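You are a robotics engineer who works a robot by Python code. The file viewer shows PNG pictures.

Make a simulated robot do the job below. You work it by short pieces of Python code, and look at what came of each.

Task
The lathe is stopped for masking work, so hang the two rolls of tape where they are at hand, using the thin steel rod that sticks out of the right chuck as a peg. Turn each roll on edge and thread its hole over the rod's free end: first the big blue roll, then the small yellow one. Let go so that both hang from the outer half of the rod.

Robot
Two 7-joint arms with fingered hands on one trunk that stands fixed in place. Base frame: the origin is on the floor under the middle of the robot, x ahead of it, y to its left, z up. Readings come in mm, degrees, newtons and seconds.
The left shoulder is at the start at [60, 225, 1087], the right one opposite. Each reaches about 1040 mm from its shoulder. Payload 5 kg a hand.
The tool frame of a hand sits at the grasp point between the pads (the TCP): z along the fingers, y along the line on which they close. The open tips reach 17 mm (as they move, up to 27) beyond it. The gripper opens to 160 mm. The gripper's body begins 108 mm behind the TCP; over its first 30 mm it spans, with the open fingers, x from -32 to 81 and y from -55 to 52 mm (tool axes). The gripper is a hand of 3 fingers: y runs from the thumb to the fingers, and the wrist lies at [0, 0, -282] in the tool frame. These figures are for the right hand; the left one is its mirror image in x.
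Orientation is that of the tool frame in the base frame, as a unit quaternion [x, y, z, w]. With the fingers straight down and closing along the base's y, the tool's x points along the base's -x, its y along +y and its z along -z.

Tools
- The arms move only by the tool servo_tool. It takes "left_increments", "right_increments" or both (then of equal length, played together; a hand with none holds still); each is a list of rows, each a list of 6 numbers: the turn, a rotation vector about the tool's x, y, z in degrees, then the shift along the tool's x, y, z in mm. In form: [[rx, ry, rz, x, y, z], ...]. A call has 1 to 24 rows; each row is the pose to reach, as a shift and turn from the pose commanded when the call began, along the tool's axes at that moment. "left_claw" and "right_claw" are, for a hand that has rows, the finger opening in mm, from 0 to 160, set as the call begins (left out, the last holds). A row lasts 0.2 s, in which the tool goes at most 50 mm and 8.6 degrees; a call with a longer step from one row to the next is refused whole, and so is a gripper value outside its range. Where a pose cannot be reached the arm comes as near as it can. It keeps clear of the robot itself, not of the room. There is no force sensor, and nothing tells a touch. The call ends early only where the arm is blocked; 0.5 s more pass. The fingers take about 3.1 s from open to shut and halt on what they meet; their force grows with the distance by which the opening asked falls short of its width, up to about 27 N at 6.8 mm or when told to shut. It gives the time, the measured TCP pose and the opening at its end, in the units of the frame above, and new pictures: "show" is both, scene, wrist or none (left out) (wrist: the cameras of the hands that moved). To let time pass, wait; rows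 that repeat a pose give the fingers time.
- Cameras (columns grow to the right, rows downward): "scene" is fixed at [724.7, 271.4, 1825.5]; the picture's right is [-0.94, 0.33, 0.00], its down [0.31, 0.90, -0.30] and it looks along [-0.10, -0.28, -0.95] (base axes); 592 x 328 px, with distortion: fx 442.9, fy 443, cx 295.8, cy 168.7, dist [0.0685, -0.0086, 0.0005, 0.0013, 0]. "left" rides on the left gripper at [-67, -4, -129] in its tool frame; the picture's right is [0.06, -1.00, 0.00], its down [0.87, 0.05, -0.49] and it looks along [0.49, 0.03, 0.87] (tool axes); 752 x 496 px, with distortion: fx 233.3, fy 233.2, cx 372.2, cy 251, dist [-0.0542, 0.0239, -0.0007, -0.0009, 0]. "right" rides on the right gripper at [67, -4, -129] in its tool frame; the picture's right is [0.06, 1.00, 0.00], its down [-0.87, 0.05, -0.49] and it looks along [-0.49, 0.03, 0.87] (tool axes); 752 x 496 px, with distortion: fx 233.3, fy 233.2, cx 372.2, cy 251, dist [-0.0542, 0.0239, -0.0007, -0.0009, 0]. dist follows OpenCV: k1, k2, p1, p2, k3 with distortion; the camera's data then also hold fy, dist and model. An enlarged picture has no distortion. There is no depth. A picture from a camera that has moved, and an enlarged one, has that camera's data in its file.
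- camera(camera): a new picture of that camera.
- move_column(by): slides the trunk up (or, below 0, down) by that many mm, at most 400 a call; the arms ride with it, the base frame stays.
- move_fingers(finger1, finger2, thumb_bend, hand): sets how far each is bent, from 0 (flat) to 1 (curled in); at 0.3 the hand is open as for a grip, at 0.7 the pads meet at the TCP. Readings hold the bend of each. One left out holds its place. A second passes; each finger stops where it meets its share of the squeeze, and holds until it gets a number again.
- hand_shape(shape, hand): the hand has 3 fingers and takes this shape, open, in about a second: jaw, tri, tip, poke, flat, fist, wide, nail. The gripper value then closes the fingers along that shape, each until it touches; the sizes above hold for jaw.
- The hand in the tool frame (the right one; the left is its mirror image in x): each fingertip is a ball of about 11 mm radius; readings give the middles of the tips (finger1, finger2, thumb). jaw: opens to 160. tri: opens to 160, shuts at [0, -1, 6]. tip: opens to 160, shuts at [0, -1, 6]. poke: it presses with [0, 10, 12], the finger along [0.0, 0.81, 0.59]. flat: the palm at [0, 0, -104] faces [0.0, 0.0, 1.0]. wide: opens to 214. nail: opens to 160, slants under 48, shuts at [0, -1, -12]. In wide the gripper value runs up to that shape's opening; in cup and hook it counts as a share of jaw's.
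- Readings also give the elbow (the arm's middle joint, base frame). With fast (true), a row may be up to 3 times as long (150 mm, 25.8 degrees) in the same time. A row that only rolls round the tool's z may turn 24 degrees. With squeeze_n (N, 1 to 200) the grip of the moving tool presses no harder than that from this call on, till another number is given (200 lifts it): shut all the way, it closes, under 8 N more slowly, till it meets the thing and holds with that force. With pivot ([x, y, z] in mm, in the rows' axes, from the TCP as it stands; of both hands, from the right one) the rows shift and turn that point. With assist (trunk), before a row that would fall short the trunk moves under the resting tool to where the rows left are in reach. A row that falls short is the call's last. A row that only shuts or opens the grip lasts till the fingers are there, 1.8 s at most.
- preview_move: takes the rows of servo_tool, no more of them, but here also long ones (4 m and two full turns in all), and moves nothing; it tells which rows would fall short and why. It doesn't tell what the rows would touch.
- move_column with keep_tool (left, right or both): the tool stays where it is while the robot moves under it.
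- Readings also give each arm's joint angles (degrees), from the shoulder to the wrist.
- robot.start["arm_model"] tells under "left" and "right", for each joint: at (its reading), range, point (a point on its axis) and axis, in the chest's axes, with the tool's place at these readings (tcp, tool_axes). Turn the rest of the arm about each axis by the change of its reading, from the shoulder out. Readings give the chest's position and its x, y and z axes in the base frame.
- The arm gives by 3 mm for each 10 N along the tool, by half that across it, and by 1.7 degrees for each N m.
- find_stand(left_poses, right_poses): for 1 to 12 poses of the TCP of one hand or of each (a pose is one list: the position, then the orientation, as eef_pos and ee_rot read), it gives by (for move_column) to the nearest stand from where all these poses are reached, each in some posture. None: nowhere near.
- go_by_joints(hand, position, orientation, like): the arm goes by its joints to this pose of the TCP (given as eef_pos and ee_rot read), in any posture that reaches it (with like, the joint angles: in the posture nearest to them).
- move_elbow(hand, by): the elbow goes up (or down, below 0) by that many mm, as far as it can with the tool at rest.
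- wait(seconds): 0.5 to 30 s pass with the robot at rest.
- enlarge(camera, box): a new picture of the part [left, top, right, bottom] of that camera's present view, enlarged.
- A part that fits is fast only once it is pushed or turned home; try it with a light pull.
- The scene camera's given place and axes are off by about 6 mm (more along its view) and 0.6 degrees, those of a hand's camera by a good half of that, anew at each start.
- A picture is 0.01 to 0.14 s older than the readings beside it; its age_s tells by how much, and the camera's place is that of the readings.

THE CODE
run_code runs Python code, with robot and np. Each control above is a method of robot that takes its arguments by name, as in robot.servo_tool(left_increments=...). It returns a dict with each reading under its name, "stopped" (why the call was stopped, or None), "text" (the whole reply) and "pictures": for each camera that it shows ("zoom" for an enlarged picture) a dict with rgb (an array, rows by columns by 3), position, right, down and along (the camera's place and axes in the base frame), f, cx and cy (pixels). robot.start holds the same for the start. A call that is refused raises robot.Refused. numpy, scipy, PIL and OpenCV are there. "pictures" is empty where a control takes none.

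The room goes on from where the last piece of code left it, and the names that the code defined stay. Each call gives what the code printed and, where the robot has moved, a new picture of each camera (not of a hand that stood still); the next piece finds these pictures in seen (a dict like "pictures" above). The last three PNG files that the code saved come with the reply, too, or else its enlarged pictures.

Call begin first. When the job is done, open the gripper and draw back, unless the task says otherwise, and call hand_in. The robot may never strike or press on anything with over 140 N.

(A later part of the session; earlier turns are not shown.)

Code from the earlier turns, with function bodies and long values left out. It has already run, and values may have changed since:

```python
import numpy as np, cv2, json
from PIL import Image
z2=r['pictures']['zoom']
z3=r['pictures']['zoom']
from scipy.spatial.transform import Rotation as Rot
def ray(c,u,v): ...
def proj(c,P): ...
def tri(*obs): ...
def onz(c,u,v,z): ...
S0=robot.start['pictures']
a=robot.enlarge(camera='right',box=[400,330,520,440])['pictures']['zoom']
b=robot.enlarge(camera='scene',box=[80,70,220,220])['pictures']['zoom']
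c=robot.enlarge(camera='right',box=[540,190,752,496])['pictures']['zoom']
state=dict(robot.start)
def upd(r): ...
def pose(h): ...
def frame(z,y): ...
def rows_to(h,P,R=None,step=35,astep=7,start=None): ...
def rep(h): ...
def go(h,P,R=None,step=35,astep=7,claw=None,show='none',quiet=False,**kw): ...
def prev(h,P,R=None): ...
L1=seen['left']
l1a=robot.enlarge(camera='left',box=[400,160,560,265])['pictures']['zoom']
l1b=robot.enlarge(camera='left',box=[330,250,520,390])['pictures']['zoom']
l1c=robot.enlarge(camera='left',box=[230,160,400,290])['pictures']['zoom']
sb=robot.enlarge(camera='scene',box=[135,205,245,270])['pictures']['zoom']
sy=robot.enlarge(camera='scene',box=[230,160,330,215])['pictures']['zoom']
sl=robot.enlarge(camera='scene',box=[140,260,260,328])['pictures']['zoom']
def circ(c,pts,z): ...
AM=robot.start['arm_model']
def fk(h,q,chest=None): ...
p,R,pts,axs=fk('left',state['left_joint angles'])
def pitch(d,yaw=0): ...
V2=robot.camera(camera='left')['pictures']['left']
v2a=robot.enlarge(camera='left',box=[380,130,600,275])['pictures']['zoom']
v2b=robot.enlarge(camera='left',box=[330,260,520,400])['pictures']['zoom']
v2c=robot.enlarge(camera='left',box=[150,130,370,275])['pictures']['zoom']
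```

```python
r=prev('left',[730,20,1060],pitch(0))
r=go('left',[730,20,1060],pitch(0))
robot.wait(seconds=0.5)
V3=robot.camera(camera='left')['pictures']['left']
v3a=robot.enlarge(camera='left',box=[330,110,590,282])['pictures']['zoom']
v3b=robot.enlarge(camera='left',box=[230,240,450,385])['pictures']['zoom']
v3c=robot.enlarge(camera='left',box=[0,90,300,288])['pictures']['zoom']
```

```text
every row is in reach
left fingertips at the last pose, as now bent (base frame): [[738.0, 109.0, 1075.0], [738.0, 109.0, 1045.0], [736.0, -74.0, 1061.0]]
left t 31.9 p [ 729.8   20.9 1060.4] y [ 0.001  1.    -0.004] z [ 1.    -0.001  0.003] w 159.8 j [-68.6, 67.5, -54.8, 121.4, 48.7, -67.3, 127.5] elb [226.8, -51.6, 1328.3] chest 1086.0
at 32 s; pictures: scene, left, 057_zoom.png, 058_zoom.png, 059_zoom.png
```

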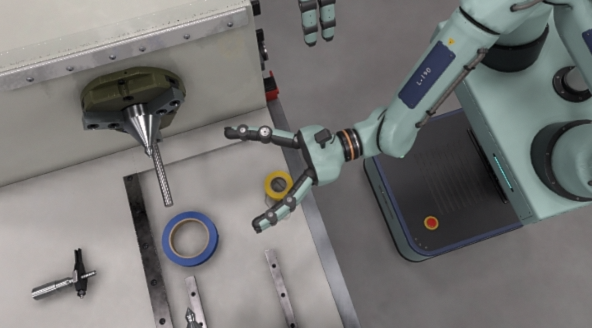

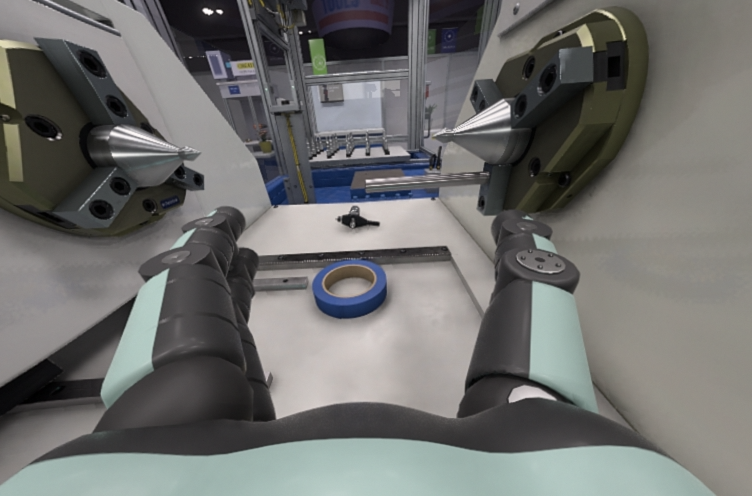

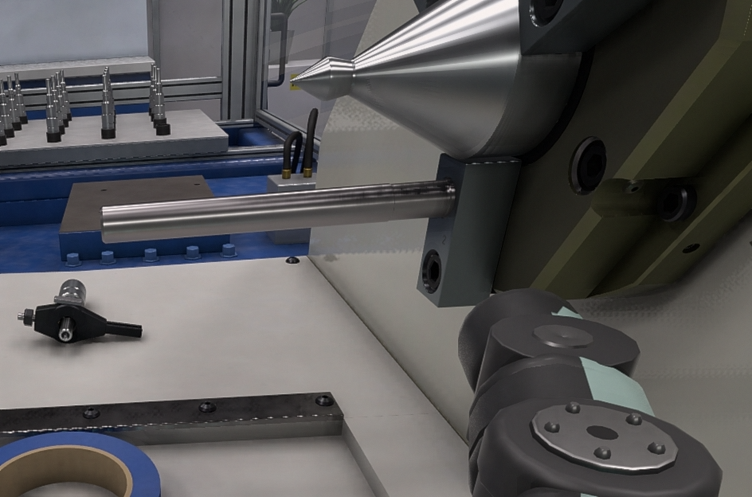

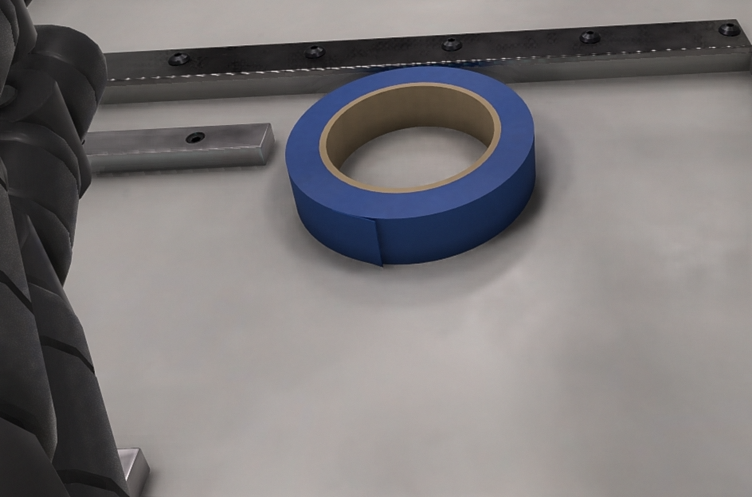

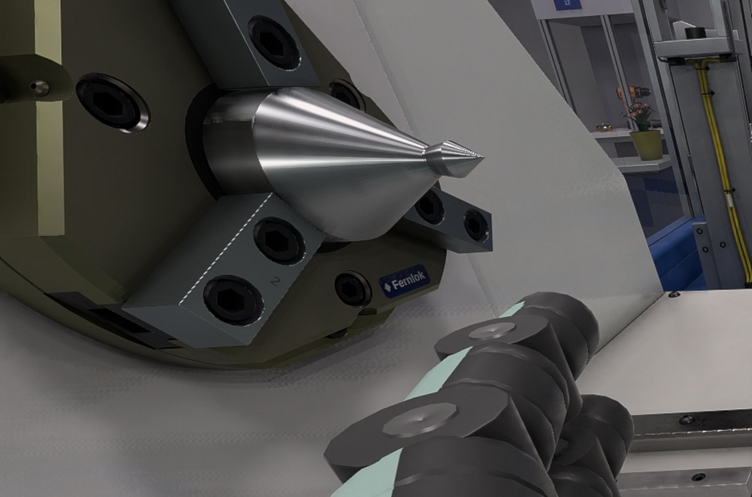

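```python
from scipy.optimize import least_squares
OBS={
'rodtip':[('l',l1a,110,355),('l',v2a,196,362),('l',v3a,103,225),('s',b,335,295)],
'rcone':[('l',l1a,292,254),('l',v2a,382,264),('l',v3a,290,83),('s',b,297,192),('r',a,367,293)],
'lcone':[('l',l1c,461,233),('l',v2c,594,297),('l',v3c,485,157),('s',sl,240,225)],
'bs0':[('l',l1b,492,14),('l',v2a,329,440),('l',v3a,323,401),('l',v3b,729,29),('s',z2,62,66)],
'bs1':[('l',l1b,400,19),('l',v2a,220,445),('l',v3a,207,407),('l',v3b,589,37),('s',sb,31,30),('r',a,252,45)],
'bs2':[('l',l1b,307,24),('l',v2a,111,451),('l',v3a,91,413),('l',v3b,451,44),('l',v2b,330,8),('s',sb,73,204),('r',a,376,50)],
'bs3':[('l',l1b,215,29),('l',v2b,218,14),('l',v3b,315,51),('s',sl,73,107),('r',a,498,56)],
'rs1':[('l',l1b,158,96),('l',v2b,148,99),('l',v3b,195,137),('s',sl,262,164)],
'rs2':[('l',l1b,153,297),('l',v2b,139,378),('s',z2,398,272)],
'railc1':[('l',l1b,202,86),('l',v2b,203,86),('l',v3b,270,123),('s',sl,220,91)],
'railc2':[('l',l1b,203,102),('l',v2b,204,105),('l',v3b,262,147),('s',sl,266,77)],
'flap':[('l',l1b,298,158),('l',v2b,324,184),('l',v3b,375,219),('s',sb,432,147)],
'flapb':[('l',l1b,297,181),('l',v2b,324,212),('l',v3b,383,266)],
'far':[('l',l1a,226,207),('l',v2a,268,236),('l',v3a,292,260)],
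}
def adj(c,x):
    c=dict(c);M=np.stack([c['right'],c['down'],c['along']],1)
    c['position']=c['position']+M@x[:3];M2=M@Rot.from_rotvec(x[3:],degrees=True).as_matrix()
    c['right'],c['down'],c['along']=M2.T;return c
def BA(OBS):
    names=list(OBS);P0=np.array([tri(*[o[1:] for o in OBS[n]])[0] for n in names])
    def res(x):
        X={'l':x[:6],'s':x[6:12],'r':x[12:18]};P=x[18:].reshape(-1,3);out=[]
        for n,p in zip(names,P):
            for k,c,u,v in OBS[n]:
                cc=adj(c,X[k]);o,d=ray(cc,u,v);e=(p-o)-d*((p-o)@d);out+=list(e/0.7)
        out+=list(x[:3]/3)+list(x[3:6]/0.35)+list(x[6:9]/6)+list(x[9:12]/0.6)+list(x[12:15]/3)+list(x[15:18]/0.35)
        return np.array(out)
    s=least_squares(res,np.r_[np.zeros(18),P0.ravel()],loss='soft_l1')
    print('rms',np.sqrt(np.mean(s.fun**2))*0.7,s.x[:18].reshape(3,6).round(2))
    PP=dict(zip(names,s.x[18:].reshape(-1,3)))
    for n in names:print(n,PP[n].round(1),tri(*[o[1:] for o in OBS[n] if o[0]=='l']))
    return {'l':s.x[:6],'s':s.x[6:12],'r':s.x[12:18]},PP
CX,PP=BA(OBS)
A=lambda c,k='l':adj(c,CX[k])
def onx(c,u,v,x):
    o,d=ray(c,u,v);return (o+d*(x-o[0])/d[0]).round(1)
def ony(c,u,v,y):
    o,d=ray(c,u,v);return (o+d*(y-o[1])/d[1]).round(1)
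print('rod root',onx(A(v3a),450,198,PP['rodtip'][0]),'step',onx(A(v3a),392,201,PP['rodtip'][0]),'dia',onx(A(v3a),110,207,PP['rodtip'][0]),onx(A(v3a),110,243,PP['rodtip'][0]))
print('step tri',tri((A(v3a),392,201),(A(a,'r'),234,173),(A(l1a),367,337)))
zt=PP['flap'][2]
print('blue OD',circ(A(sb,'s'),[(153,178),(300,32),(428,160),(280,305)],zt),circ(A(v3b),[(286,158),(420,66),(535,130),(400,218)],zt),circ(A(v2b),[(234,108),(328,37),(425,112),(330,184)],zt))
print('yellow',tri((A(sy,'s'),287,147),(A(l1b),442,384),(A(z3,'r'),334,123)))
print('door top',tri((A(L1),68,206),(A(V3),0,0)) if 0 else '')
```

```text
rms 0.3245153098003505 [[ 2.01  1.28 -0.72 -0.01 -0.13 -0.03]
 [ 6.15 -2.63 -6.3   0.48 -0.6  -0.42]
 [ 1.69 -0.79  3.16 -0.3   0.1  -0.09]]
rodtip [ 880.8   26.3 1059.1] (array([ 881. ,   27.7, 1060.4]), [0.7, 0.8, 0.2])
rcone [ 879.4  -49.3 1109.5] (array([ 879.8,  -48. , 1110.4]), [0.7, 0.7, 0.2])
lcone [ 878.2  208.7 1109.9] (array([ 878.4,  209.2, 1111.1]), [0.1, 0.1, 0.0])
bs0 [ 976.5 -105.8  913.2] (array([ 977.6, -105.2,  914.1]), [0.3, 0.7, 0.2, 0.6])
bs1 [977.3 -29.9 912.5] (array([977.5, -28.8, 914.1]), [0.9, 0.4, 0.1, 0.4])
bs2 [976.4  47.3 913.1] (array([977.1,  48.1, 914.4]), [0.6, 0.2, 0.1, 0.3, 0.2])
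bs3 [976.2 123.9 913.4] (array([976.5, 124.6, 914.8]), [0.3, 0.3, 0.1])
rs1 [908.4 170.8 906.9] (array([908.3, 171.5, 908.9]), [0.3, 0.4, 0.2])
rs2 [739.5 170.3 904.2] (array([743.9, 172.3, 898.9]), [0.1, 0.1])
railc1 [917.9 136.2 906.1] (array([917.3, 136.9, 908.6]), [0.4, 0.3, 0.1])
railc2 [899.  136.  906.8] (array([902.5, 137. , 906.1]), [0.6, 1.2, 1.0])
flap [830.6  71.7 919.1] (array([832.9,  72.4, 919. ]), [0.8, 0.7, 0.1])
flapb [830.8  71.  893.5] (array([831.4,  72.1, 895.2]), [0.2, 0.2, 0.1])
far [1280.5 -154.5  913.6] (array([1280.7, -154.1,  914.8]), [0.5, 0.6, 0.2])
rod root [ 880.8 -119.4 1062.1] step [ 880.8  -95.4 1062.3] dia [ 880.8   22.8 1066.8] [ 880.8   23.9 1051.6]
step tri (array([ 877. ,  -93. , 1063.4]), [0.9, 0.2, 0.7])
blue OD (array([886.8,  62. ]), np.float64(111.8)) (array([887.5,  61.6]), np.float64(113.3)) (array([887.2,  61.9]), np.float64(112.0))
yellow (array([676. ,  10.4, 910.4]), [1.6, 1.0, 2.3])
door top
at 32 s; pictures: none, as the robot has not moved
```

```python
print('top jaw outer screw',tri((A(l1c),298,100),(A(v2c),383,130)))
print('top jaw inner screw',tri((A(l1c),315,160),(A(v2c),410,208),(A(v3c),274,42)))
print('low jaw inner screw',tri((A(l1c),332,319),(A(v2c),436,401),(A(v3c),279,240)))
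print('low jaw outer screw',tri((A(l1c),327,378),(A(v2c),427,470),(A(v3c),233,300)))
print('top jaw corner',tri((A(l1c),296,69),(A(v2c),382,91)),tri((A(l1c),242,89),(A(v2c),305,112)))
print('low jaw corners',tri((A(l1c),319,394),(A(v3c),180,303)),tri((A(l1c),333,408),(A(v3c),247,345)),tri((A(l1c),275,394),(A(v3c),124,309)))
print('face screw',tri((A(l1c),255,246),(A(v3c),112,102)))
print('wall far corner',tri((A(l1c),407,180),(A(v2c),564,252),(A(v3c),663,291)))
print('wall top far',tri((A(L1),273,112),(A(V2),241,77)))
print('black rail edge',onz(A(v3b),745,47,912),onz(A(v3b),738,20,912),onz(A(sb,'s'),120,200,912),onz(A(v2b),300,25,912))
print('door', tri((A(S0['left']),293,60),(A(c,'r'),422,47)))
for nm,uv in dict(a=(150,181),b=(243,116),c=(273,112),d=(67,206),e=(30,210),f=(270,345),g=(275,387),h=(300,265)).items(): print(nm,ony(A(L1),*uv,350),ony(A(L1),*uv,365))
print('front lip',onz(A(sy,'s'),372,130,894),onz(A(sy,'s'),440,328,894),onz(A(l1b),200,472,894), onz(A(l1b),200,472,900),onz(A(sy,'s'),440,328,900),onz(A(sy,'s'),536,328,900))
im=cv2.resize(L1['rgb'][90:420,0:330],None,fx=3,fy=3,interpolation=cv2.INTER_CUBIC);Image.fromarray(im).save('t.png')
```

```text
top jaw outer screw (array([ 881.7,  277.1, 1188.7]), [0.1, 0.1])
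top jaw inner screw (array([ 876.7,  275.6, 1158.2]), [0.4, 0.2, 0.3])
low jaw inner screw (array([ 835.4,  275.4, 1087.8]), [0.2, 0.7, 0.8])
low jaw outer screw (array([ 808. ,  275.9, 1071.8]), [0.6, 1.4, 0.9])
top jaw corner (array([ 894.1,  278.1, 1199.6]), [0.2, 0.2]) (array([ 868.2,  296.8, 1201.4]), [0.0, 0.0])
low jaw corners (array([ 790.7,  274.9, 1075.9]), [0.1, 0.1]) (array([ 802.2,  275.9, 1055.2]), [0.1, 0.1]) (array([ 792.7,  298. , 1074.9]), [0.5, 0.5])
face screw (array([ 828.6,  298.6, 1139.1]), [0.4, 0.4])
wall far corner (array([1304.6,  345.5,  916.1]), [0.5, 0.4, 0.5])
wall top far (array([1087.2,  354.6, 1283.9]), [1.1, 1.1])
black rail edge [ 959.  -110.5  912. ] [ 989.1 -115.2  912. ] [958.   51.5 912. ] [962.8  69.4 912. ]
door (array([614.6, 350.5, 901.8]), [3.6, 3.6])
a [ 693.7  350.  1282.4] [ 708.4  365.  1277.3]
b [ 931.7  350.  1301.4] [ 962.1  365.  1297.6]
c [1077.5  350.  1285.7] [1117.5  365.  1280.8]
d [ 623.5  350.  1291.8] [ 633.6  365.  1287.3]
e [ 607.6  350.  1297. ] [ 616.5  365.  1292.9]
f [704.2 350.  939.7] [719.6 365.  912. ]
g [653.5 350.  864.4] [665.5 365.  831.7]
h [951.2 350.  926. ] [982.9 365.  897.3]
front lip [644.9   9.4 894. ] [645.1  88.4 894. ] [642.1 143.8 894. ] [639.9 143.6 900. ] [645.6  89.6 900. ] [612.8 100.7 900. ]
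at 32 s; pictures: t.png
```

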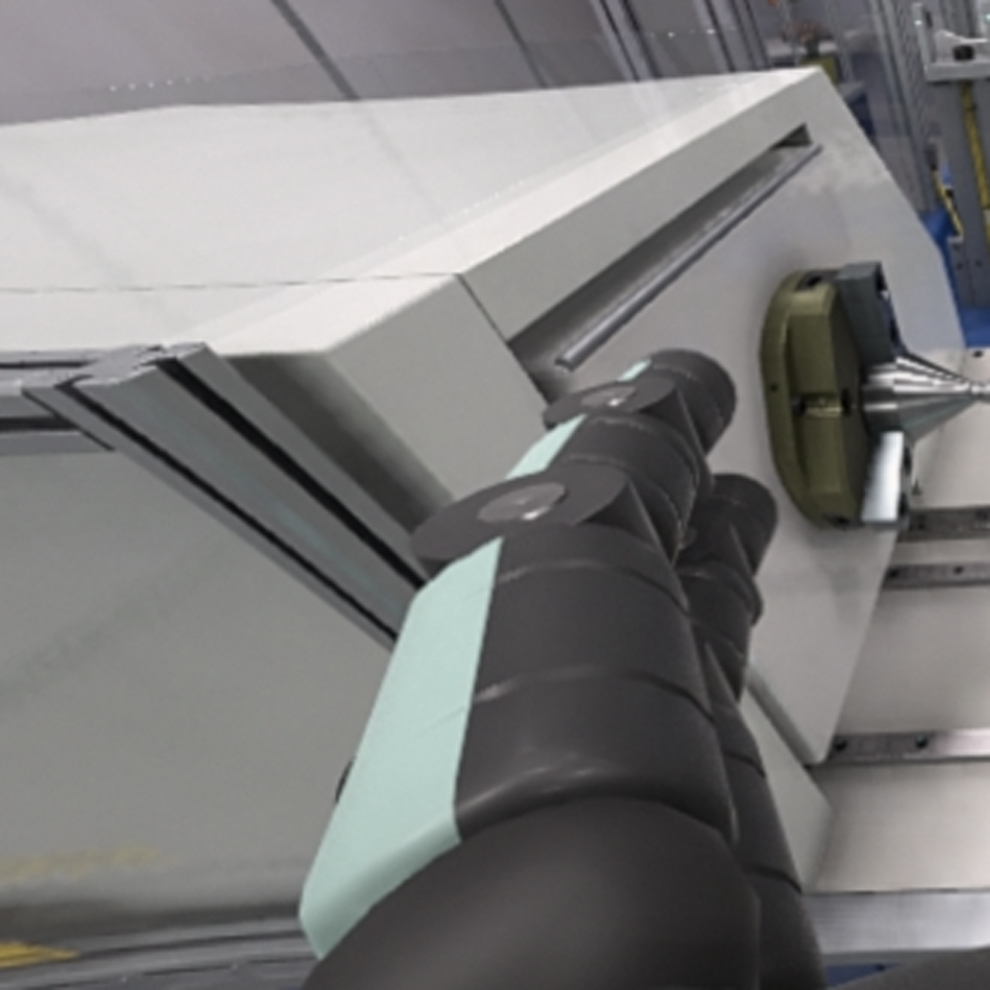

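```python
def sd_box(P,lo,hi):
    c=(np.array(lo)+hi)/2;h=(np.array(hi)-lo)/2;q=np.abs(P-c)-h
    return np.linalg.norm(np.maximum(q,0),axis=1)+np.minimum(q.max(1),0)
def sd_cyl(P,cx,cz,y0,y1,r):
    q=np.stack([np.hypot(P[:,0]-cx,P[:,2]-cz)-r,np.abs(P[:,1]-(y0+y1)/2)-abs(y1-y0)/2],1)
    return np.linalg.norm(np.maximum(q,0),axis=1)+np.minimum(q.max(1),0)
def sd_cone(P,ytip,ybase):
    return np.min([sd_cyl(P,879,1110,ytip+(ybase-ytip)*t,ybase,max(7,34*min(1,t+0.15))) for t in np.linspace(0,0.9,7)],0)
def sd_jaw(P,ang,y0,y1):
    a=np.radians(ang);d=P-[879,0,1110];Q=np.stack([d[:,0]*np.cos(a)+d[:,2]*np.sin(a),d[:,1],-d[:,0]*np.sin(a)+d[:,2]*np.cos(a)],1)
    return sd_box(Q,[25,y0,-13],[95,y1,13])
ENV={'lwall':lambda P:sd_box(P,[600,346,0],[1300,900,1300]),'handle':lambda P:sd_box(P,[560,352,1020],[610,380,1300]),
'rwall':lambda P:sd_box(P,[600,-900,0],[1300,-185,1300]),'bed':lambda P:sd_box(P,[610,-200,0],[1300,350,894]),
'lchuck':lambda P:sd_cyl(P,879,1110,297,350,108),'rchuck':lambda P:sd_cyl(P,879,1110,-190,-140,108),
'lcone':lambda P:sd_cone(P,208,275),'rcone':lambda P:sd_cone(P,-49,-118),
'ljaw':lambda P:np.min([sd_jaw(P,a,274,300) for a in(88,208,328)],0),'rjaw':lambda P:np.min([sd_jaw(P,a,-142,-118) for a in(30,150,270)],0),
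'rod':lambda P:sd_cyl(P,880,1060,-120,25,7.5),'rail':lambda P:sd_box(P,[898,135,880],[919,350,908]),'rail2':lambda P:sd_box(P,[730,135,880],[755,350,908]),
'brail':lambda P:sd_box(P,[958,-112,880],[992,350,913])}
def handpts(w,h='left'):
    t=w/2+11;k=46+0.33*w+6;out=[]
    for x,s in((15,1),(-15,1),(0,-1)):
        ch=[np.array([x,s*t,6.]),np.array([x,s*(0.6*t+0.4*k+2),-20.]),np.array([x,s*k,-52.]),np.array([x,s*42,-104.])]
        for i in range(3):
            for f in(0,.33,.67):out.append([*(ch[i]*(1-f)+ch[i+1]*f),11 if i==0 else 14])
    for y in(-25,0,25):
        for z in(-135,):out.append([0,y,z,38])
    out.append([-67 if h=='left' else 67,-4,-140,28])
    for z,r in((-170,38),(-200,36),(-230,40),(-260,46),(-282,50)):out.append([0,0,z,r])
    return np.array(out)
def clear(p,R,w,elbow=None,skip=(),n=3):
    H=handpts(w);P=R.apply(H[:,:3])+p;r=H[:,3]
    if elbow is not None:
        W=p+R.apply([0,0,-282]);F=np.array([W+(elbow-W)*t for t in np.linspace(0.1,1,10)]);P=np.r_[P,F];r=np.r_[r,np.linspace(50,62,10)]
    o=[]
    for k,f in ENV.items():
        if k in skip:continue
        d=f(P)-r;o.append((round(float(d.min())),k,int(d.argmin())))
    return sorted(o)[:n]
def pickR(th,al,flip):
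    R=pitch(90-th,al)
    return R*Rot.from_euler('z',180,degrees=True) if flip else R
def hangR(L,be,flip):
    # wrist leans by L from +y toward direction be (0 front, 90 up)
    u=np.array([-np.cos(np.radians(be)),0,np.sin(np.radians(be))]);Lr=np.radians(L)
    z=-(u*np.sin(Lr)+np.array([0,1,0])*np.cos(Lr));x=u*np.cos(Lr)-np.array([0,1,0])*np.sin(Lr)
    R=Rot.from_matrix(np.stack([x,np.cross(z,x),z],1))
    return R*Rot.from_euler('z',180,degrees=True) if flip else R
def ik(h,p,R,q0,chest=None,ew=0.02):
    rg=np.array(AM[h]['range']);q0=np.clip(q0,rg[:,0]+1,rg[:,1]-1)
    def res(q):
        pp,RR,_,_=fk(h,q,chest);return np.r_[pp-p,(R.inv()*RR).as_rotvec()*300,(q-q0)*ew]
    s=least_squares(res,q0,bounds=(rg[:,0],rg[:,1]));return s.x,np.linalg.norm(s.fun[:6])
for flip in(0,1):
  for L in(30,35,40,45):
    for be in(-30,0,20,40):
        R=hangR(L,be,flip);p=np.array([880,48,1060.]);W=p+R.apply([0,0,-282])
        print(flip,L,be,W.round(),round(np.linalg.norm(W-[60,225,W[2]])),clear(p,R,62,skip=('rod',)))
for flip in(0,1):
  for th in(25,30,35):
    for al in(0,10,20,30,-45):
        R=pickR(th,al,flip);p=np.array([887,62,912.])-R.apply([0,0,6]);W=p+R.apply([0,0,-282])
        print(flip,th,al,W.round(),round(np.linalg.norm(W-[60,225,W[2]])),clear(p,R,130,skip=('bed',)))
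```

```text
0 30 -30 [758. 292. 990.] 701 [(4, 'lwall', 35), (11, 'lchuck', 34), (18, 'lcone', 30)]
0 30 0 [ 739.  292. 1060.] 682 [(-9, 'lchuck', 35), (-3, 'ljaw', 34), (4, 'lwall', 35)]
0 30 20 [ 748.  292. 1108.] 691 [(-26, 'lchuck', 35), (-4, 'ljaw', 34), (4, 'lwall', 35)]
0 30 40 [ 772.  292. 1151.] 715 [(-42, 'lchuck', 35), (4, 'lwall', 35), (5, 'lcone', 30)]
0 35 -30 [740. 279. 979.] 682 [(17, 'lwall', 35), (21, 'rail2', 35), (27, 'lcone', 30)]
0 35 0 [ 718.  279. 1060.] 660 [(13, 'lchuck', 35), (16, 'ljaw', 34), (17, 'lcone', 30)]
0 35 20 [ 728.  279. 1115.] 670 [(-3, 'lchuck', 35), (9, 'lcone', 30), (15, 'ljaw', 34)]
0 35 40 [ 756.  279. 1164.] 698 [(-18, 'lchuck', 35), (0, 'lcone', 30), (17, 'lwall', 35)]
0 40 -30 [723. 264. 969.] 664 [(12, 'rail2', 35), (25, 'bed', 35), (32, 'lwall', 35)]
0 40 0 [ 699.  264. 1060.] 640 [(25, 'lcone', 30), (32, 'lwall', 35), (36, 'lchuck', 35)]
0 40 20 [ 710.  264. 1122.] 651 [(14, 'lcone', 30), (20, 'lchuck', 35), (32, 'lwall', 35)]
0 40 40 [ 741.  264. 1177.] 682 [(1, 'lcone', 30), (6, 'lchuck', 35), (32, 'lwall', 35)]
0 45 -30 [707. 247. 960.] 648 [(7, 'rail2', 35), (16, 'bed', 35), (49, 'lwall', 35)]
0 45 0 [ 681.  247. 1060.] 621 [(35, 'lcone', 30), (49, 'lwall', 35), (52, 'ljaw', 30)]
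0 45 20 [ 693.  247. 1128.] 633 [(21, 'lcone', 30), (44, 'lchuck', 35), (49, 'lwall', 35)]
0 45 40 [ 727.  247. 1188.] 668 [(6, 'lcone', 30), (30, 'lchuck', 35), (49, 'lwall', 35)]
1 30 -30 [758. 292. 990.] 701 [(4, 'lwall', 35), (11, 'lchuck', 34), (22, 'ljaw', 33)]
1 30 0 [ 739.  292. 1060.] 682 [(-9, 'lchuck', 35), (-3, 'ljaw', 34), (4, 'lwall', 35)]
1 30 20 [ 748.  292. 1108.] 691 [(-26, 'lchuck', 35), (-4, 'ljaw', 34), (4, 'lwall', 35)]
1 30 40 [ 772.  292. 1151.] 715 [(-42, 'lchuck', 35), (4, 'lwall', 35), (14, 'lcone', 29)]
1 35 -30 [740. 279. 979.] 682 [(17, 'lwall', 35), (21, 'rail2', 35), (33, 'lchuck', 34)]
1 35 0 [ 718.  279. 1060.] 660 [(13, 'lchuck', 35), (16, 'ljaw', 34), (17, 'lwall', 35)]
1 35 20 [ 728.  279. 1115.] 670 [(-3, 'lchuck', 35), (15, 'ljaw', 34), (17, 'lwall', 35)]
1 35 40 [ 756.  279. 1164.] 698 [(-18, 'lchuck', 35), (17, 'lwall', 35), (25, 'lcone', 29)]
1 40 -30 [723. 264. 969.] 664 [(12, 'rail2', 35), (25, 'bed', 35), (32, 'lwall', 35)]
1 40 0 [ 699.  264. 1060.] 640 [(32, 'lwall', 35), (36, 'lchuck', 35), (36, 'ljaw', 34)]
1 40 20 [ 710.  264. 1122.] 651 [(20, 'lchuck', 35), (32, 'lwall', 35), (36, 'ljaw', 34)]
1 40 40 [ 741.  264. 1177.] 682 [(6, 'lchuck', 35), (32, 'lwall', 35), (36, 'lcone', 29)]
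1 45 -30 [707. 247. 960.] 648 [(7, 'rail2', 35), (16, 'bed', 35), (49, 'lwall', 35)]
1 45 0 [ 681.  247. 1060.] 621 [(49, 'lwall', 35), (57, 'ljaw', 33), (58, 'lchuck', 34)]
1 45 20 [ 693.  247. 1128.] 633 [(44, 'lchuck', 35), (49, 'lwall', 35), (57, 'ljaw', 33)]
1 45 40 [ 727.  247. 1188.] 668 [(30, 'lchuck', 35), (48, 'lcone', 29), (49, 'lwall', 35)]
0 25 0 [ 765.   62. 1173.] 724 [(-1, 'rail', 9), (6, 'rod', 30), (47, 'brail', 9)]
0 25 10 [ 767.   41. 1173.] 731 [(4, 'rail', 9), (6, 'rod', 30), (47, 'brail', 18)]
0 25 20 [ 773.   20. 1173.] 741 [(0, 'rod', 27), (15, 'rail', 9), (34, 'brail', 18)]
0 25 30 [7.820e+02 1.000e+00 1.173e+03] 756 [(-8, 'rod', 27), (22, 'brail', 18), (28, 'rail', 9)]
0 25 -45 [ 801.  148. 1173.] 745 [(-2, 'brail', 9), (3, 'rail', 1), (7, 'rod', 30)]
0 30 0 [ 743.   62. 1161.] 702 [(0, 'rail', 9), (6, 'rod', 30), (47, 'brail', 9)]
0 30 10 [ 745.   37. 1161.] 711 [(3, 'rod', 30), (5, 'rail', 9), (47, 'brail', 18)]
0 30 20 [ 752.   13. 1161.] 724 [(1, 'rod', 30), (16, 'rail', 9), (34, 'brail', 18)]
0 30 30 [ 762.  -10. 1161.] 741 [(-1, 'rod', 30), (22, 'brail', 18), (28, 'rail', 9)]
0 30 -45 [ 785.  164. 1161.] 728 [(-1, 'brail', 9), (2, 'rail', 1), (17, 'rod', 30)]
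0 35 0 [ 722.   62. 1148.] 682 [(2, 'rail', 9), (9, 'rod', 30), (48, 'brail', 9)]
0 35 10 [ 724.   33. 1148.] 691 [(4, 'rod', 30), (6, 'rail', 9), (47, 'brail', 18)]
0 35 20 [ 732.    6. 1148.] 707 [(-1, 'rod', 30), (17, 'rail', 9), (34, 'brail', 18)]
0 35 30 [ 744.  -21. 1148.] 727 [(-6, 'rod', 30), (22, 'brail', 18), (29, 'rail', 9)]
0 35 -45 [ 770.  179. 1148.] 712 [(0, 'brail', 9), (2, 'rail', 1), (28, 'rod', 30)]
1 25 0 [ 765.   62. 1173.] 724 [(1, 'rail', 18), (12, 'rod', 29), (47, 'brail', 0)]
1 25 10 [ 767.   41. 1173.] 731 [(6, 'rod', 29), (14, 'rail', 18), (34, 'brail', 0)]
1 25 20 [ 773.   20. 1173.] 741 [(0, 'rod', 29), (22, 'brail', 0), (26, 'rail', 18)]
1 25 30 [7.820e+02 1.000e+00 1.173e+03] 756 [(-8, 'rod', 29), (11, 'brail', 0), (39, 'rail', 18)]
1 25 -45 [ 801.  148. 1173.] 745 [(6, 'brail', 18), (17, 'rail', 19), (41, 'rod', 29)]
1 30 0 [ 743.   62. 1161.] 702 [(1, 'rail', 18), (24, 'rod', 29), (47, 'brail', 0)]
1 30 10 [ 745.   37. 1161.] 711 [(14, 'rail', 18), (18, 'rod', 29), (34, 'brail', 0)]
1 30 20 [ 752.   13. 1161.] 724 [(11, 'rod', 29), (22, 'brail', 0), (26, 'rail', 18)]
1 30 30 [ 762.  -10. 1161.] 741 [(3, 'rod', 29), (12, 'brail', 0), (39, 'rail', 18)]
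1 30 -45 [ 785.  164. 1161.] 728 [(6, 'brail', 18), (17, 'rail', 19), (52, 'rod', 29)]
1 35 0 [ 722.   62. 1148.] 682 [(1, 'rail', 18), (36, 'rod', 29), (48, 'brail', 0)]
1 35 10 [ 724.   33. 1148.] 691 [(14, 'rail', 18), (30, 'rod', 29), (35, 'brail', 0)]
1 35 20 [ 732.    6. 1148.] 707 [(23, 'brail', 0), (23, 'rod', 29), (26, 'rail', 18)]
1 35 30 [ 744.  -21. 1148.] 727 [(13, 'brail', 0), (15, 'rod', 29), (39, 'rail', 18)]
1 35 -45 [ 770.  179. 1148.] 712 [(6, 'brail', 18), (16, 'rail', 19), (55, 'lcone', 33)]
at 32 s; pictures: none, as the robot has not moved
```

```python
def pathclear(p0,R0,p1,R1,w,skip=(),n=12):
    rv=(R0.inv()*R1).as_rotvec();o=[]
    for t in np.linspace(0,1,n):
        o.append(clear(np.array(p0)+(np.array(p1)-p0)*t,R0*Rot.from_rotvec(rv*t),w,skip=skip,n=1)[0])
    return o
r=go('left',[700,55,1080],pitch(15),claw=130)
p,R=pose('left')
rows=[[0,0,15.*i,0,0,0] for i in range(1,13)]
print(robot.preview_move(left_increments=rows)['text'])
r=upd(robot.servo_tool(left_increments=rows));rep('left')
Rp=pickR(30,10,1);Pp=np.array([887,62,912.5])-Rp.apply([0,0,6])
P1=Pp+np.array([-90,0,70])
print(pathclear(*pose('left'),P1,Rp,130))
print(pathclear(P1,Rp,Pp+[0,0,35],Rp,130))
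prev('left',P1,Rp)
```

```text
left t 33.4 p [ 701.4   52.3 1078.3] y [0. 1. 0.] z [ 0.965  0.    -0.263] w 137.3 j [-72.6, 50.8, -59.1, 126.3, 31.7, -44.4, 113.9] elb [188.0, 25.4, 1412.6] chest 1085.5
every row is in reach
left fingertips at the last pose, as now bent (base frame): [[704.0, -24.0, 1064.0], [712.0, -24.0, 1093.0], [706.0, 131.0, 1079.0]]
left t 37.7 p [ 702.2   52.4 1081.3] y [-0.004 -1.    -0.008] z [ 0.965 -0.002 -0.262] w 129.2 j [-81.7, 70.7, -77.6, 126.2, 6.6, -39.9, -27.3] elb [153.3, -82.3, 1332.4] chest 1086.3
[(120, 'rchuck', 0), (117, 'rchuck', 3), (112, 'rchuck', 3), (108, 'rchuck', 3), (104, 'rchuck', 4), (99, 'rod', 0), (90, 'rod', 0), (83, 'rod', 0), (77, 'rod', 0), (73, 'rod', 0), (67, 'rod', 3), (61, 'rod', 4)]
[(61, 'rod', 4), (55, 'rod', 5), (49, 'rod', 5), (43, 'rod', 6), (38, 'rod', 6), (33, 'rod', 6), (29, 'rod', 7), (24, 'rod', 7), (20, 'rod', 7), (15, 'rod', 8), (11, 'rod', 8), (8, 'rod', 8)]
every row is in reach
left fingertips at the last pose, as now bent (base frame): [[797.0, -15.0, 975.0], [823.0, -11.0, 990.0], [782.0, 137.0, 982.0]]
at 38 s; pictures: scene, left
```

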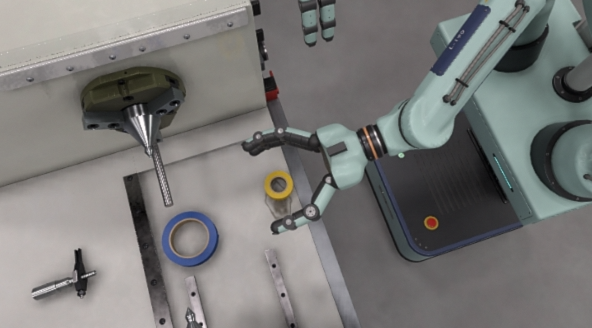

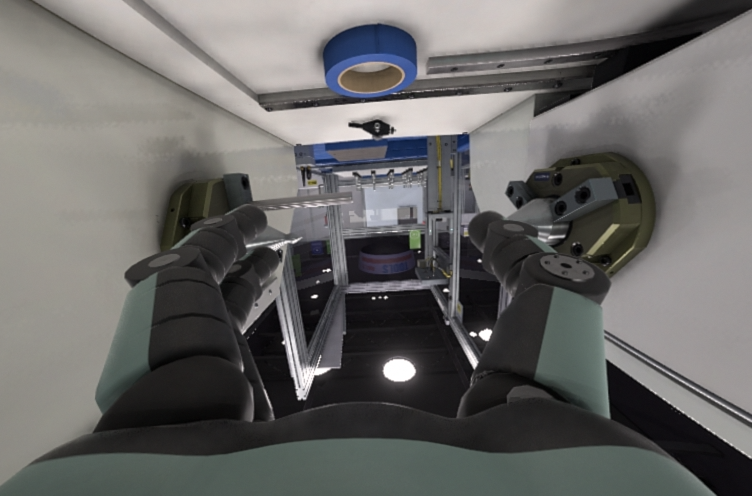

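```python
V4=seen['left']
v4a=robot.enlarge(camera='left',box=[240,10,480,168])['pictures']['zoom']
v4b=robot.enlarge(camera='left',box=[210,160,380,272])['pictures']['zoom']
print(robot.move_elbow.__doc__)
```

```text
None
at 38 s; pictures: 066_zoom.png, 067_zoom.png
```

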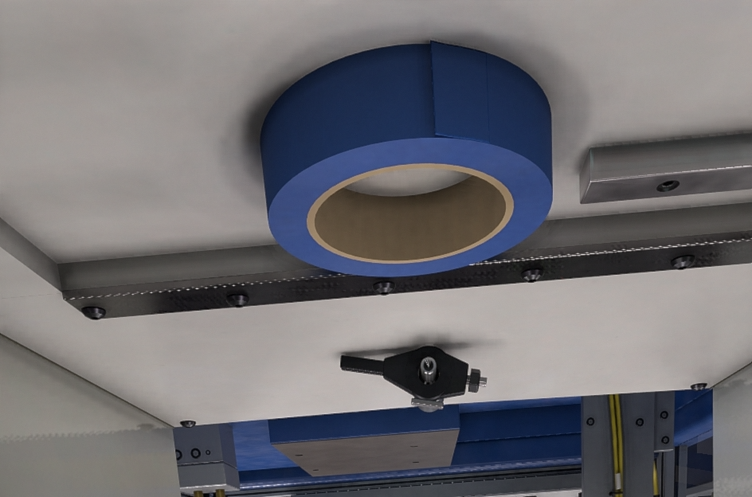

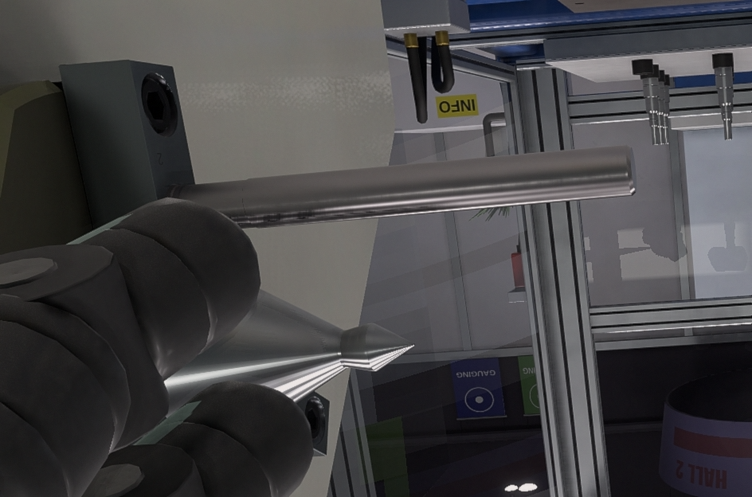

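```python
OBS['rodtip'].append(('l',v4b,632,170));OBS['rcone'].append(('l',v4b,415,346))
OBS['bs0'].append(('l',v4a,93,316));OBS['bs1'].append(('l',v4a,238,303));OBS['bs2'].append(('l',v4a,384,290));OBS['bs3'].append(('l',v4a,533,277))
OBS['rs1'].append(('l',v4a,668,186));OBS['railc1'].append(('l',v4a,580,204));OBS['railc2'].append(('l',v4a,588,181))
OBS['flap'].append(('l',v4a,435,135));OBS['flapb'].append(('l',v4a,431,41));OBS['far'].append(('l',v4a,188,425))
CX,PP=BA(OBS)
zt=PP['flap'][2]
print('blue OD',circ(A(sb,'s'),[(153,178),(300,32),(428,160),(280,305)],zt),circ(A(v3b),[(286,158),(420,66),(535,130),(400,218)],zt),circ(A(v4a),[(267,220),(410,138),(552,195),(400,276)],zt))
print('rod',onx(A(v4b),240,203,880),onx(A(v4b),620,170,880),onx(A(v3a),392,201,880),onx(A(v3a),110,225,880))
r=go('left',P1,Rp,step=25,astep=5)
p,R,pts,axs=fk('left',state['left_joint angles']);print(pts.round(0))
```

```text
rms 0.3915061891607852 [[ 1.8   2.51 -3.41 -0.21  0.03  0.15]
 [ 5.07 -2.76 -4.56  0.52 -0.23 -0.13]
 [ 3.17 -1.96  3.26 -0.09  0.06 -0.08]]
rodtip [ 875.8   25.6 1059.1] (array([ 884.8,   26.2, 1057.8]), [0.4, 1.2, 2.4, 3.0])
rcone [ 874.2  -49.6 1109.3] (array([ 882.8,  -50. , 1108.8]), [0.2, 1.0, 2.1, 2.5])
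lcone [ 875.   207.5 1109.4] (array([ 878.4,  209.2, 1111.1]), [0.1, 0.1, 0.0])
bs0 [ 969.3 -106.3  913.7] (array([ 982.6, -108.6,  909.7]), [0.8, 1.4, 2.2, 2.0, 5.4])
bs1 [970.7 -30.5 912.9] (array([983.3, -31.2, 909.2]), [0.3, 0.6, 2.1, 2.3, 4.4])
bs2 [970.6  46.2 913.2] (array([982.9,  47. , 909.3]), [0.4, 0.4, 2.2, 2.5, 0.1, 4.4])
bs3 [970.9 122.7 913.1] (array([984.3, 124.6, 908. ]), [0.4, 0.1, 3.2, 2.9])
rs1 [903.8 169.8 906.6] (array([915. , 172.4, 901.7]), [0.4, 0.1, 3.4, 3.1])
rs2 [735.4 170.1 903.7] (array([743.9, 172.3, 898.9]), [0.1, 0.1])
railc1 [912.9 135.2 906.2] (array([924. , 137.1, 901.6]), [0.3, 0.1, 3.3, 3.1])
railc2 [894.5 134.9 906.2] (array([908.4, 137.1, 899.7]), [0.5, 0.9, 3.3, 2.9])
flap [825.5  70.9 919.4] (array([837.1,  71.4, 913.6]), [0.4, 0.8, 2.7, 3.1])
flapb [825.2  70.5 894.7] (array([835.9,  71.1, 888.9]), [0.2, 0.2, 2.6, 2.7])
far [1279.7 -158.5  908.7] (array([1303.2, -163.2,  903.2]), [1.0, 0.8, 5.4, 5.5])
blue OD (array([881.5,  61.4]), np.float64(111.5)) (array([882.4,  60.7]), np.float64(112.4)) (array([881. ,  60.9]), np.float64(111.3))
rod [ 880.  -100.  1061.1] [ 880.    21.8 1059.3] [ 880.   -97.2 1060.6] [ 880.    22.7 1057.9]
left t 40.1 p [792.8  61.5 985. ] y [ 0.177 -0.984  0.008] z [ 0.491  0.081 -0.867] w 129.2 j [-37.8, 51.3, -30.0, 77.1, -26.7, 41.7, -62.2] elb [335.9, 121.2, 1363.7] chest 1086.3
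[[  60.  166.  926.]
 [  60.  225. 1086.]
 [ 134.  197. 1177.]
 [ 336.  124. 1363.]
 [ 449.   91. 1343.]
 [ 655.   39. 1230.]
 [ 689.   44. 1169.]]
at 40 s; pictures: scene, left
```

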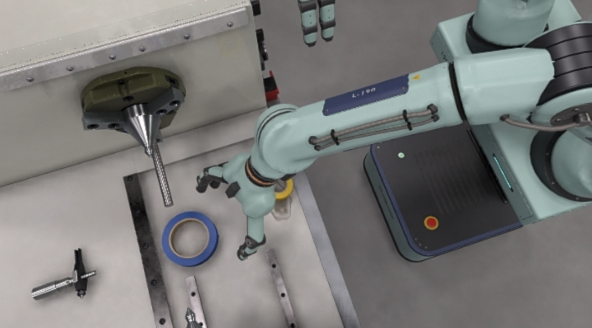

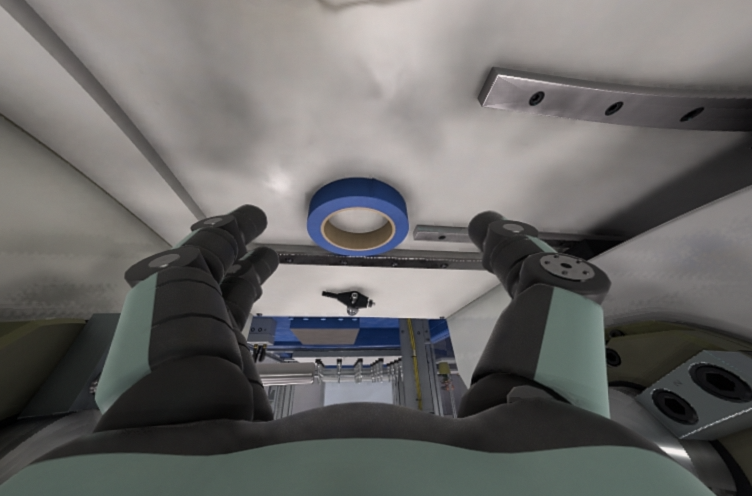

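```python
V5=robot.camera(camera='left')['pictures']['left']
v5a=robot.enlarge(camera='left',box=[270,160,480,298])['pictures']['zoom']
v5b=robot.enlarge(camera='left',box=[230,330,380,429])['pictures']['zoom']
v5c=robot.enlarge(camera='left',box=[450,40,620,152])['pictures']['zoom']
```

```text
at 40 s; pictures: 071_zoom.png, 072_zoom.png, 073_zoom.png
```

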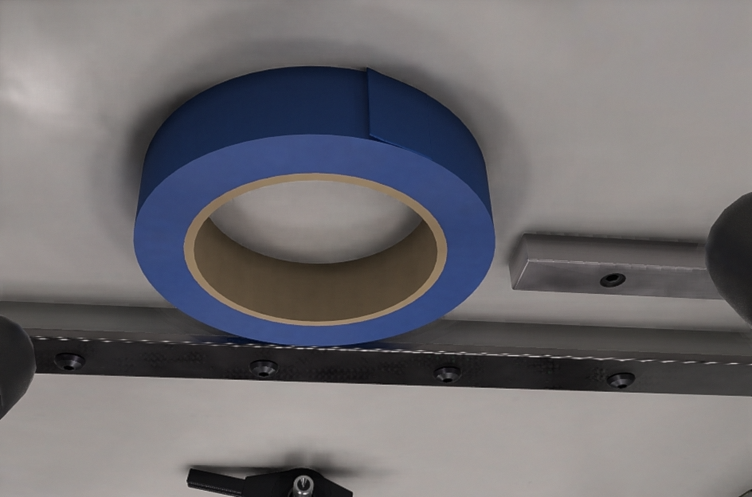

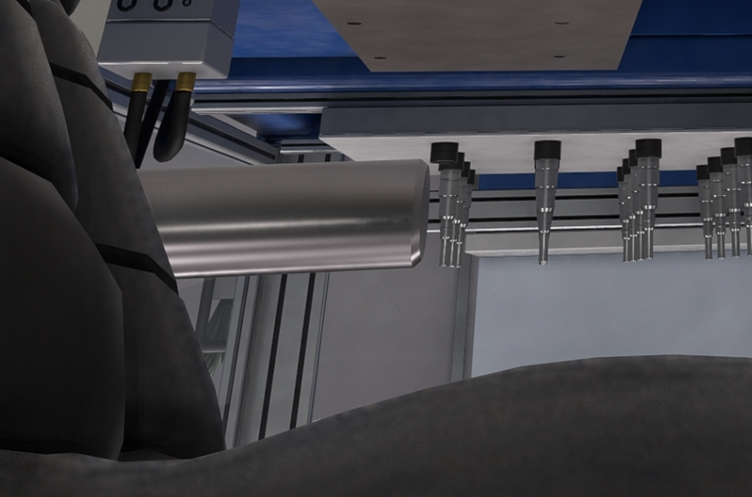

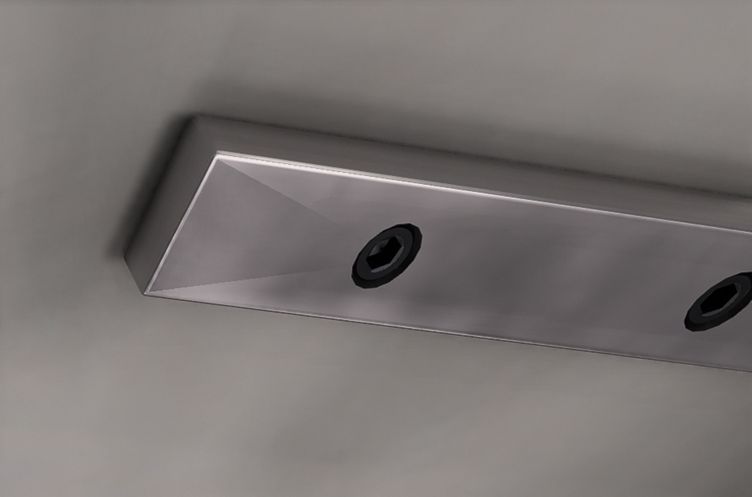

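```python
OBS['rodtip'].append(('l',v5b,425,214))
OBS['bs1'].append(('l',v5a,68,364));OBS['bs2'].append(('l',v5a,263,371));OBS['bs3'].append(('l',v5a,448,377))
OBS['rs1'].append(('l',v5a,613,281));OBS['railc1'].append(('l',v5a,512,289));OBS['railc2'].append(('l',v5a,528,259))
OBS['flap'].append(('l',v5a,371,136));OBS['flapb'].append(('l',v5a,367,68));OBS['rs2'].append(('l',v5c,386,256))
CX,PP=BA(OBS)
zt=PP['flap'][2]
print('blue OD',circ(A(sb,'s'),[(153,178),(300,32),(428,160),(280,305)],zt),circ(A(v3b),[(286,158),(420,66),(535,130),(400,218)],zt),circ(A(v4a),[(267,220),(410,138),(552,195),(400,276)],zt),circ(A(v5a),[(134,238),(315,134),(495,243),(315,345)],zt))
def drawroll(c,C,n,ro,ri,w,name,extra=(),sc=1):
    im=np.ascontiguousarray(c['rgb']).copy();n=np.array(n,float);n/=np.linalg.norm(n)
    e1=np.cross(n,[1,0.3,0.2]);e1/=np.linalg.norm(e1);e2=np.cross(n,e1);t=np.linspace(0,2*np.pi,120)[:,None]
    for s,col in((-.5,(255,0,0)),(.5,(0,255,0))):
        for r_ in(ro,ri):
            for u,v in proj(c,np.array(C)+n*w*s+r_*(np.cos(t)*e1+np.sin(t)*e2)):
                if abs(u)<3000 and abs(v)<3000:cv2.circle(im,(int(round(u)),int(round(v))),1,col,-1)
    for P in extra:
        u,v=proj(c,P)[0]
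        if abs(u)<3000 and abs(v)<3000:cv2.drawMarker(im,(int(u),int(v)),(255,255,0),0,12,1)
    Image.fromarray(im).save(name)
cc,_=circ(A(v5a),[(134,238),(315,134),(495,243),(315,345)],zt)
drawroll(A(v5a),[*cc,zt-12.5],[0,0,-1],56,38,25,'t.png')
```

```text
rms 0.4062033872468004 [[ 1.85  1.48 -1.39 -0.26  0.11 -0.1 ]
 [ 3.68  0.4  -3.96  0.78 -0.27 -0.28]
 [ 3.01 -1.03  2.87 -0.12 -0.06 -0.18]]
rodtip [ 877.3   25.6 1059.3] (array([ 885.7,   25.4, 1057.2]), [0.6, 1.6, 3.2, 2.2, 2.5])
rcone [ 876.1  -49.5 1109.4] (array([ 882.8,  -50. , 1108.8]), [0.2, 1.0, 2.1, 2.5])
lcone [ 876.3  207.1 1108.5] (array([ 878.4,  209.2, 1111.1]), [0.1, 0.1, 0.0])
bs0 [ 971.  -106.8  914.4] (array([ 982.6, -108.6,  909.7]), [0.8, 1.4, 2.2, 2.0, 5.4])
bs1 [972.1 -31.2 913.4] (array([983.3, -32.2, 908.3]), [0.8, 1.5, 3.4, 3.6, 3.1, 6.1])
bs2 [971.8  45.5 913.4] (array([985.1,  46.2, 907.1]), [0.1, 0.7, 3.5, 3.8, 0.5, 3.1, 5.4])
bs3 [971.9 121.8 913. ] (array([986.7, 124.5, 905.4]), [0.2, 0.3, 4.6, 1.7, 3.7])
rs1 [904.9 168.6 906.3] (array([916.5, 172.6, 899.4]), [0.6, 0.5, 4.7, 1.9, 3.9])
rs2 [736.1 168.6 905.1] (array([741.6, 171.8, 899.1]), [1.9, 2.1, 4.1])
railc1 [914.1 134.1 905.9] (array([926. , 137. , 898.9]), [0.3, 0.3, 4.8, 1.9, 4.1])
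railc2 [895.4 133.9 906. ] (array([909.3, 137.1, 897.5]), [0.6, 1.6, 4.3, 2.2, 4.4])
flap [826.9  69.9 919.5] (array([837.2,  70.8, 912.1]), [0.7, 1.5, 3.9, 2.3, 4.6])
flapb [826.7  69.4 894.8] (array([835.6,  70.5, 887.7]), [1.3, 1.0, 3.8, 1.8, 4.8])
far [1280.1 -158.2  909.9] (array([1303.2, -163.2,  903.2]), [1.0, 0.8, 5.4, 5.5])
blue OD (array([882.7,  60.4]), np.float64(111.3)) (array([883.6,  59.9]), np.float64(112.0)) (array([882.6,  60.3]), np.float64(111.2)) (array([882.5,  59.8]), np.float64(110.9))
at 40 s; pictures: t.png
```

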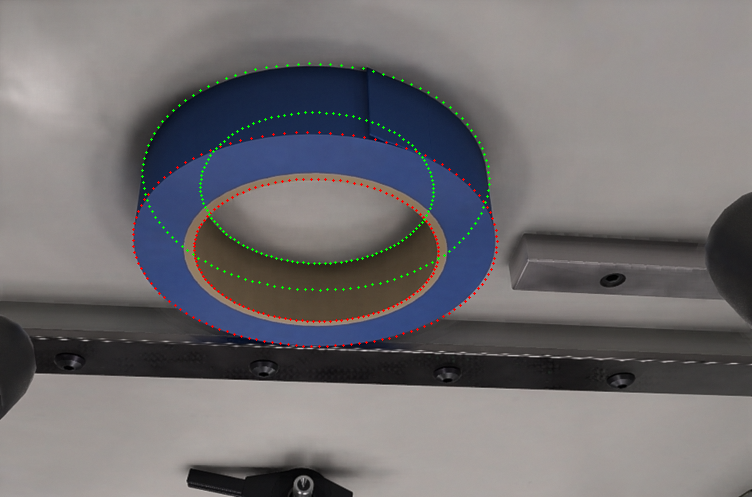

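```python
ENV['rod']=lambda P:sd_cyl(P,877,1059.5,-120,26,7.5)
ENV['rail']=lambda P:sd_box(P,[894,133,880],[916,350,907]);ENV['brail']=lambda P:sd_box(P,[954,-112,880],[988,350,913])
Rp=pickR(28,8,1);Cb=np.array([882.6,60,907.]);Pp=np.array([882.6,60,913.3])-Rp.apply([0,0,6])
Pa=Pp+[-45,-5,25];Pb=Pp+[-3,0,8]
print(pathclear(*pose('left'),Pa,Rp,130,skip=('bed',),n=6));print(pathclear(Pa,Rp,Pb,Rp,130,skip=('bed',),n=6),clear(Pp,Rp,130))
def tips(h='left'):
    p,R=pose(h);return (R.apply(np.array(state[h+'_fingertips']))+p).round(1)
r=go('left',Pa,Rp,step=20,astep=4)
r=go('left',Pb,Rp,step=10,astep=4)
print(Pb,tips())
```

```text
[(60, 'rod', 4), (56, 'rod', 5), (53, 'rod', 6), (51, 'rod', 6), (49, 'rod', 7), (48, 'rod', 8)]
[(48, 'rod', 8), (42, 'rod', 8), (38, 'rod', 8), (31, 'rod', 29), (23, 'rod', 29), (16, 'rod', 29)] [(1, 'bed', 9), (12, 'rail', 18), (15, 'rod', 29)]
left t 41.1 p [836.6  52.8 945.3] y [ 0.138 -0.99  -0.003] z [ 0.462  0.067 -0.884] w 129.2 j [-30.7, 59.6, -25.3, 63.9, -26.0, 46.6, -69.1] elb [381.4, 124.3, 1310.0] chest 1086.3
left t 42.5 p [874.3  61.7 927.2] y [ 0.139 -0.99   0.004] z [ 0.468  0.062 -0.881] w 129.2 j [-25.8, 65.7, -23.4, 52.1, -26.0, 51.0, -73.2] elb [409.7, 127.1, 1264.6] chest 1086.3
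[876.81058381  59.60797312 926.59768556] [[874.5 -15.6 914.7]
 [900.6 -12.  929.2]
 [865.6 137.8 922.2]]
at 42 s; pictures: scene, left
```

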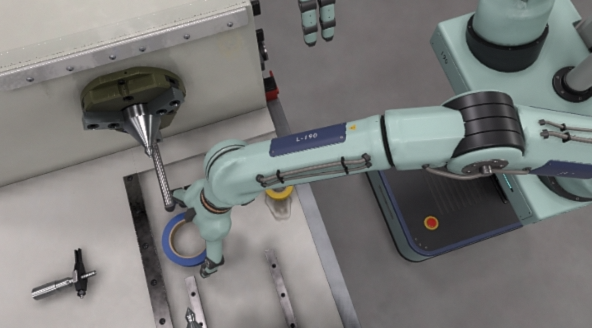

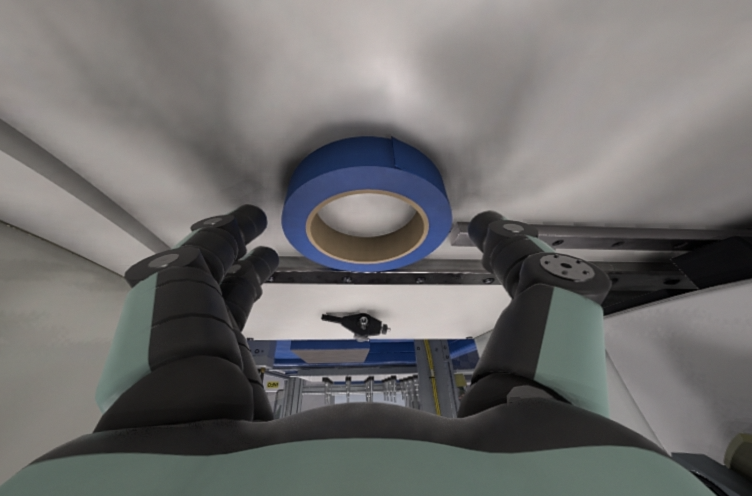

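```python
def fine(h,P,R,n=3,tol=0.8,**kw):
    for i in range(n):
        p,R0=pose(h)
        if np.linalg.norm(p-P)<tol and (R0.inv()*R).magnitude()<np.radians(0.4):break
        r=go(h,P,R,step=8,astep=2,quiet=True,**kw)
        if r['stopped']:break
    rep(h)
print(circ(A(seen['left']),[(281,218),(367,166),(452,219),(367,272)],919.5))
fine('left',Pp+[0,0,2],Rp,n=2)
print(tips())
fine('left',Pp,Rp,n=1,tol=0.4)
print(tips())
r=upd(robot.servo_tool(left_increments=[[0]*6]*3,left_claw=90,squeeze_n=18))
r=upd(robot.wait(seconds=1));rep('left');print(tips(),r['left_fingertips'],r['left_bend'])
g=robot.enlarge(camera='left',box=[230,110,510,295])['pictures']['zoom']
```

```text
(array([879.7,  60.3]), np.float64(108.8))
left t 43.9 p [878.6  59.2 920.2] y [ 0.138 -0.99  -0.003] z [ 0.464  0.067 -0.883] w 129.2 j [-25.3, 67.1, -23.3, 50.1, -26.1, 52.2, -73.8] elb [412.4, 126.2, 1253.1] chest 1086.3
[[878.7 -18.  907.3]
 [904.8 -14.5 921.6]
 [869.9 135.3 915.7]]
left t 44.4 p [880.2  60.2 918.1] y [ 0.139 -0.99   0.002] z [ 0.466  0.064 -0.882] w 129.2 j [-25.3, 66.9, -23.3, 50.8, -26.0, 51.1, -73.2] elb [411.7, 126.7, 1254.4] chest 1086.3
[[880.4 -17.  905.5]
 [906.5 -13.4 919.9]
 [871.4 136.3 913.3]]
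left t 46.9 p [880.4  60.1 918.1] y [ 0.138 -0.99   0.006] z [ 0.47  0.06 -0.88] w 99.6 j [-25.3, 66.8, -23.2, 50.9, -25.9, 50.8, -73.2] elb [411.7, 126.7, 1254.4] chest 1086.3
[[ 8.785e+02 -2.000e-01  9.062e+02]
 [ 9.046e+02  3.400e+00  9.209e+02]
 [ 8.731e+02  1.254e+02  9.131e+02]] [[-14.8, 59.4, 6.0], [15.4, 59.5, 5.5], [-0.6, -65.7, 4.9]] [0.46, 0.45, 0.45]
at 47 s; pictures: scene, left, 082_zoom.png
```

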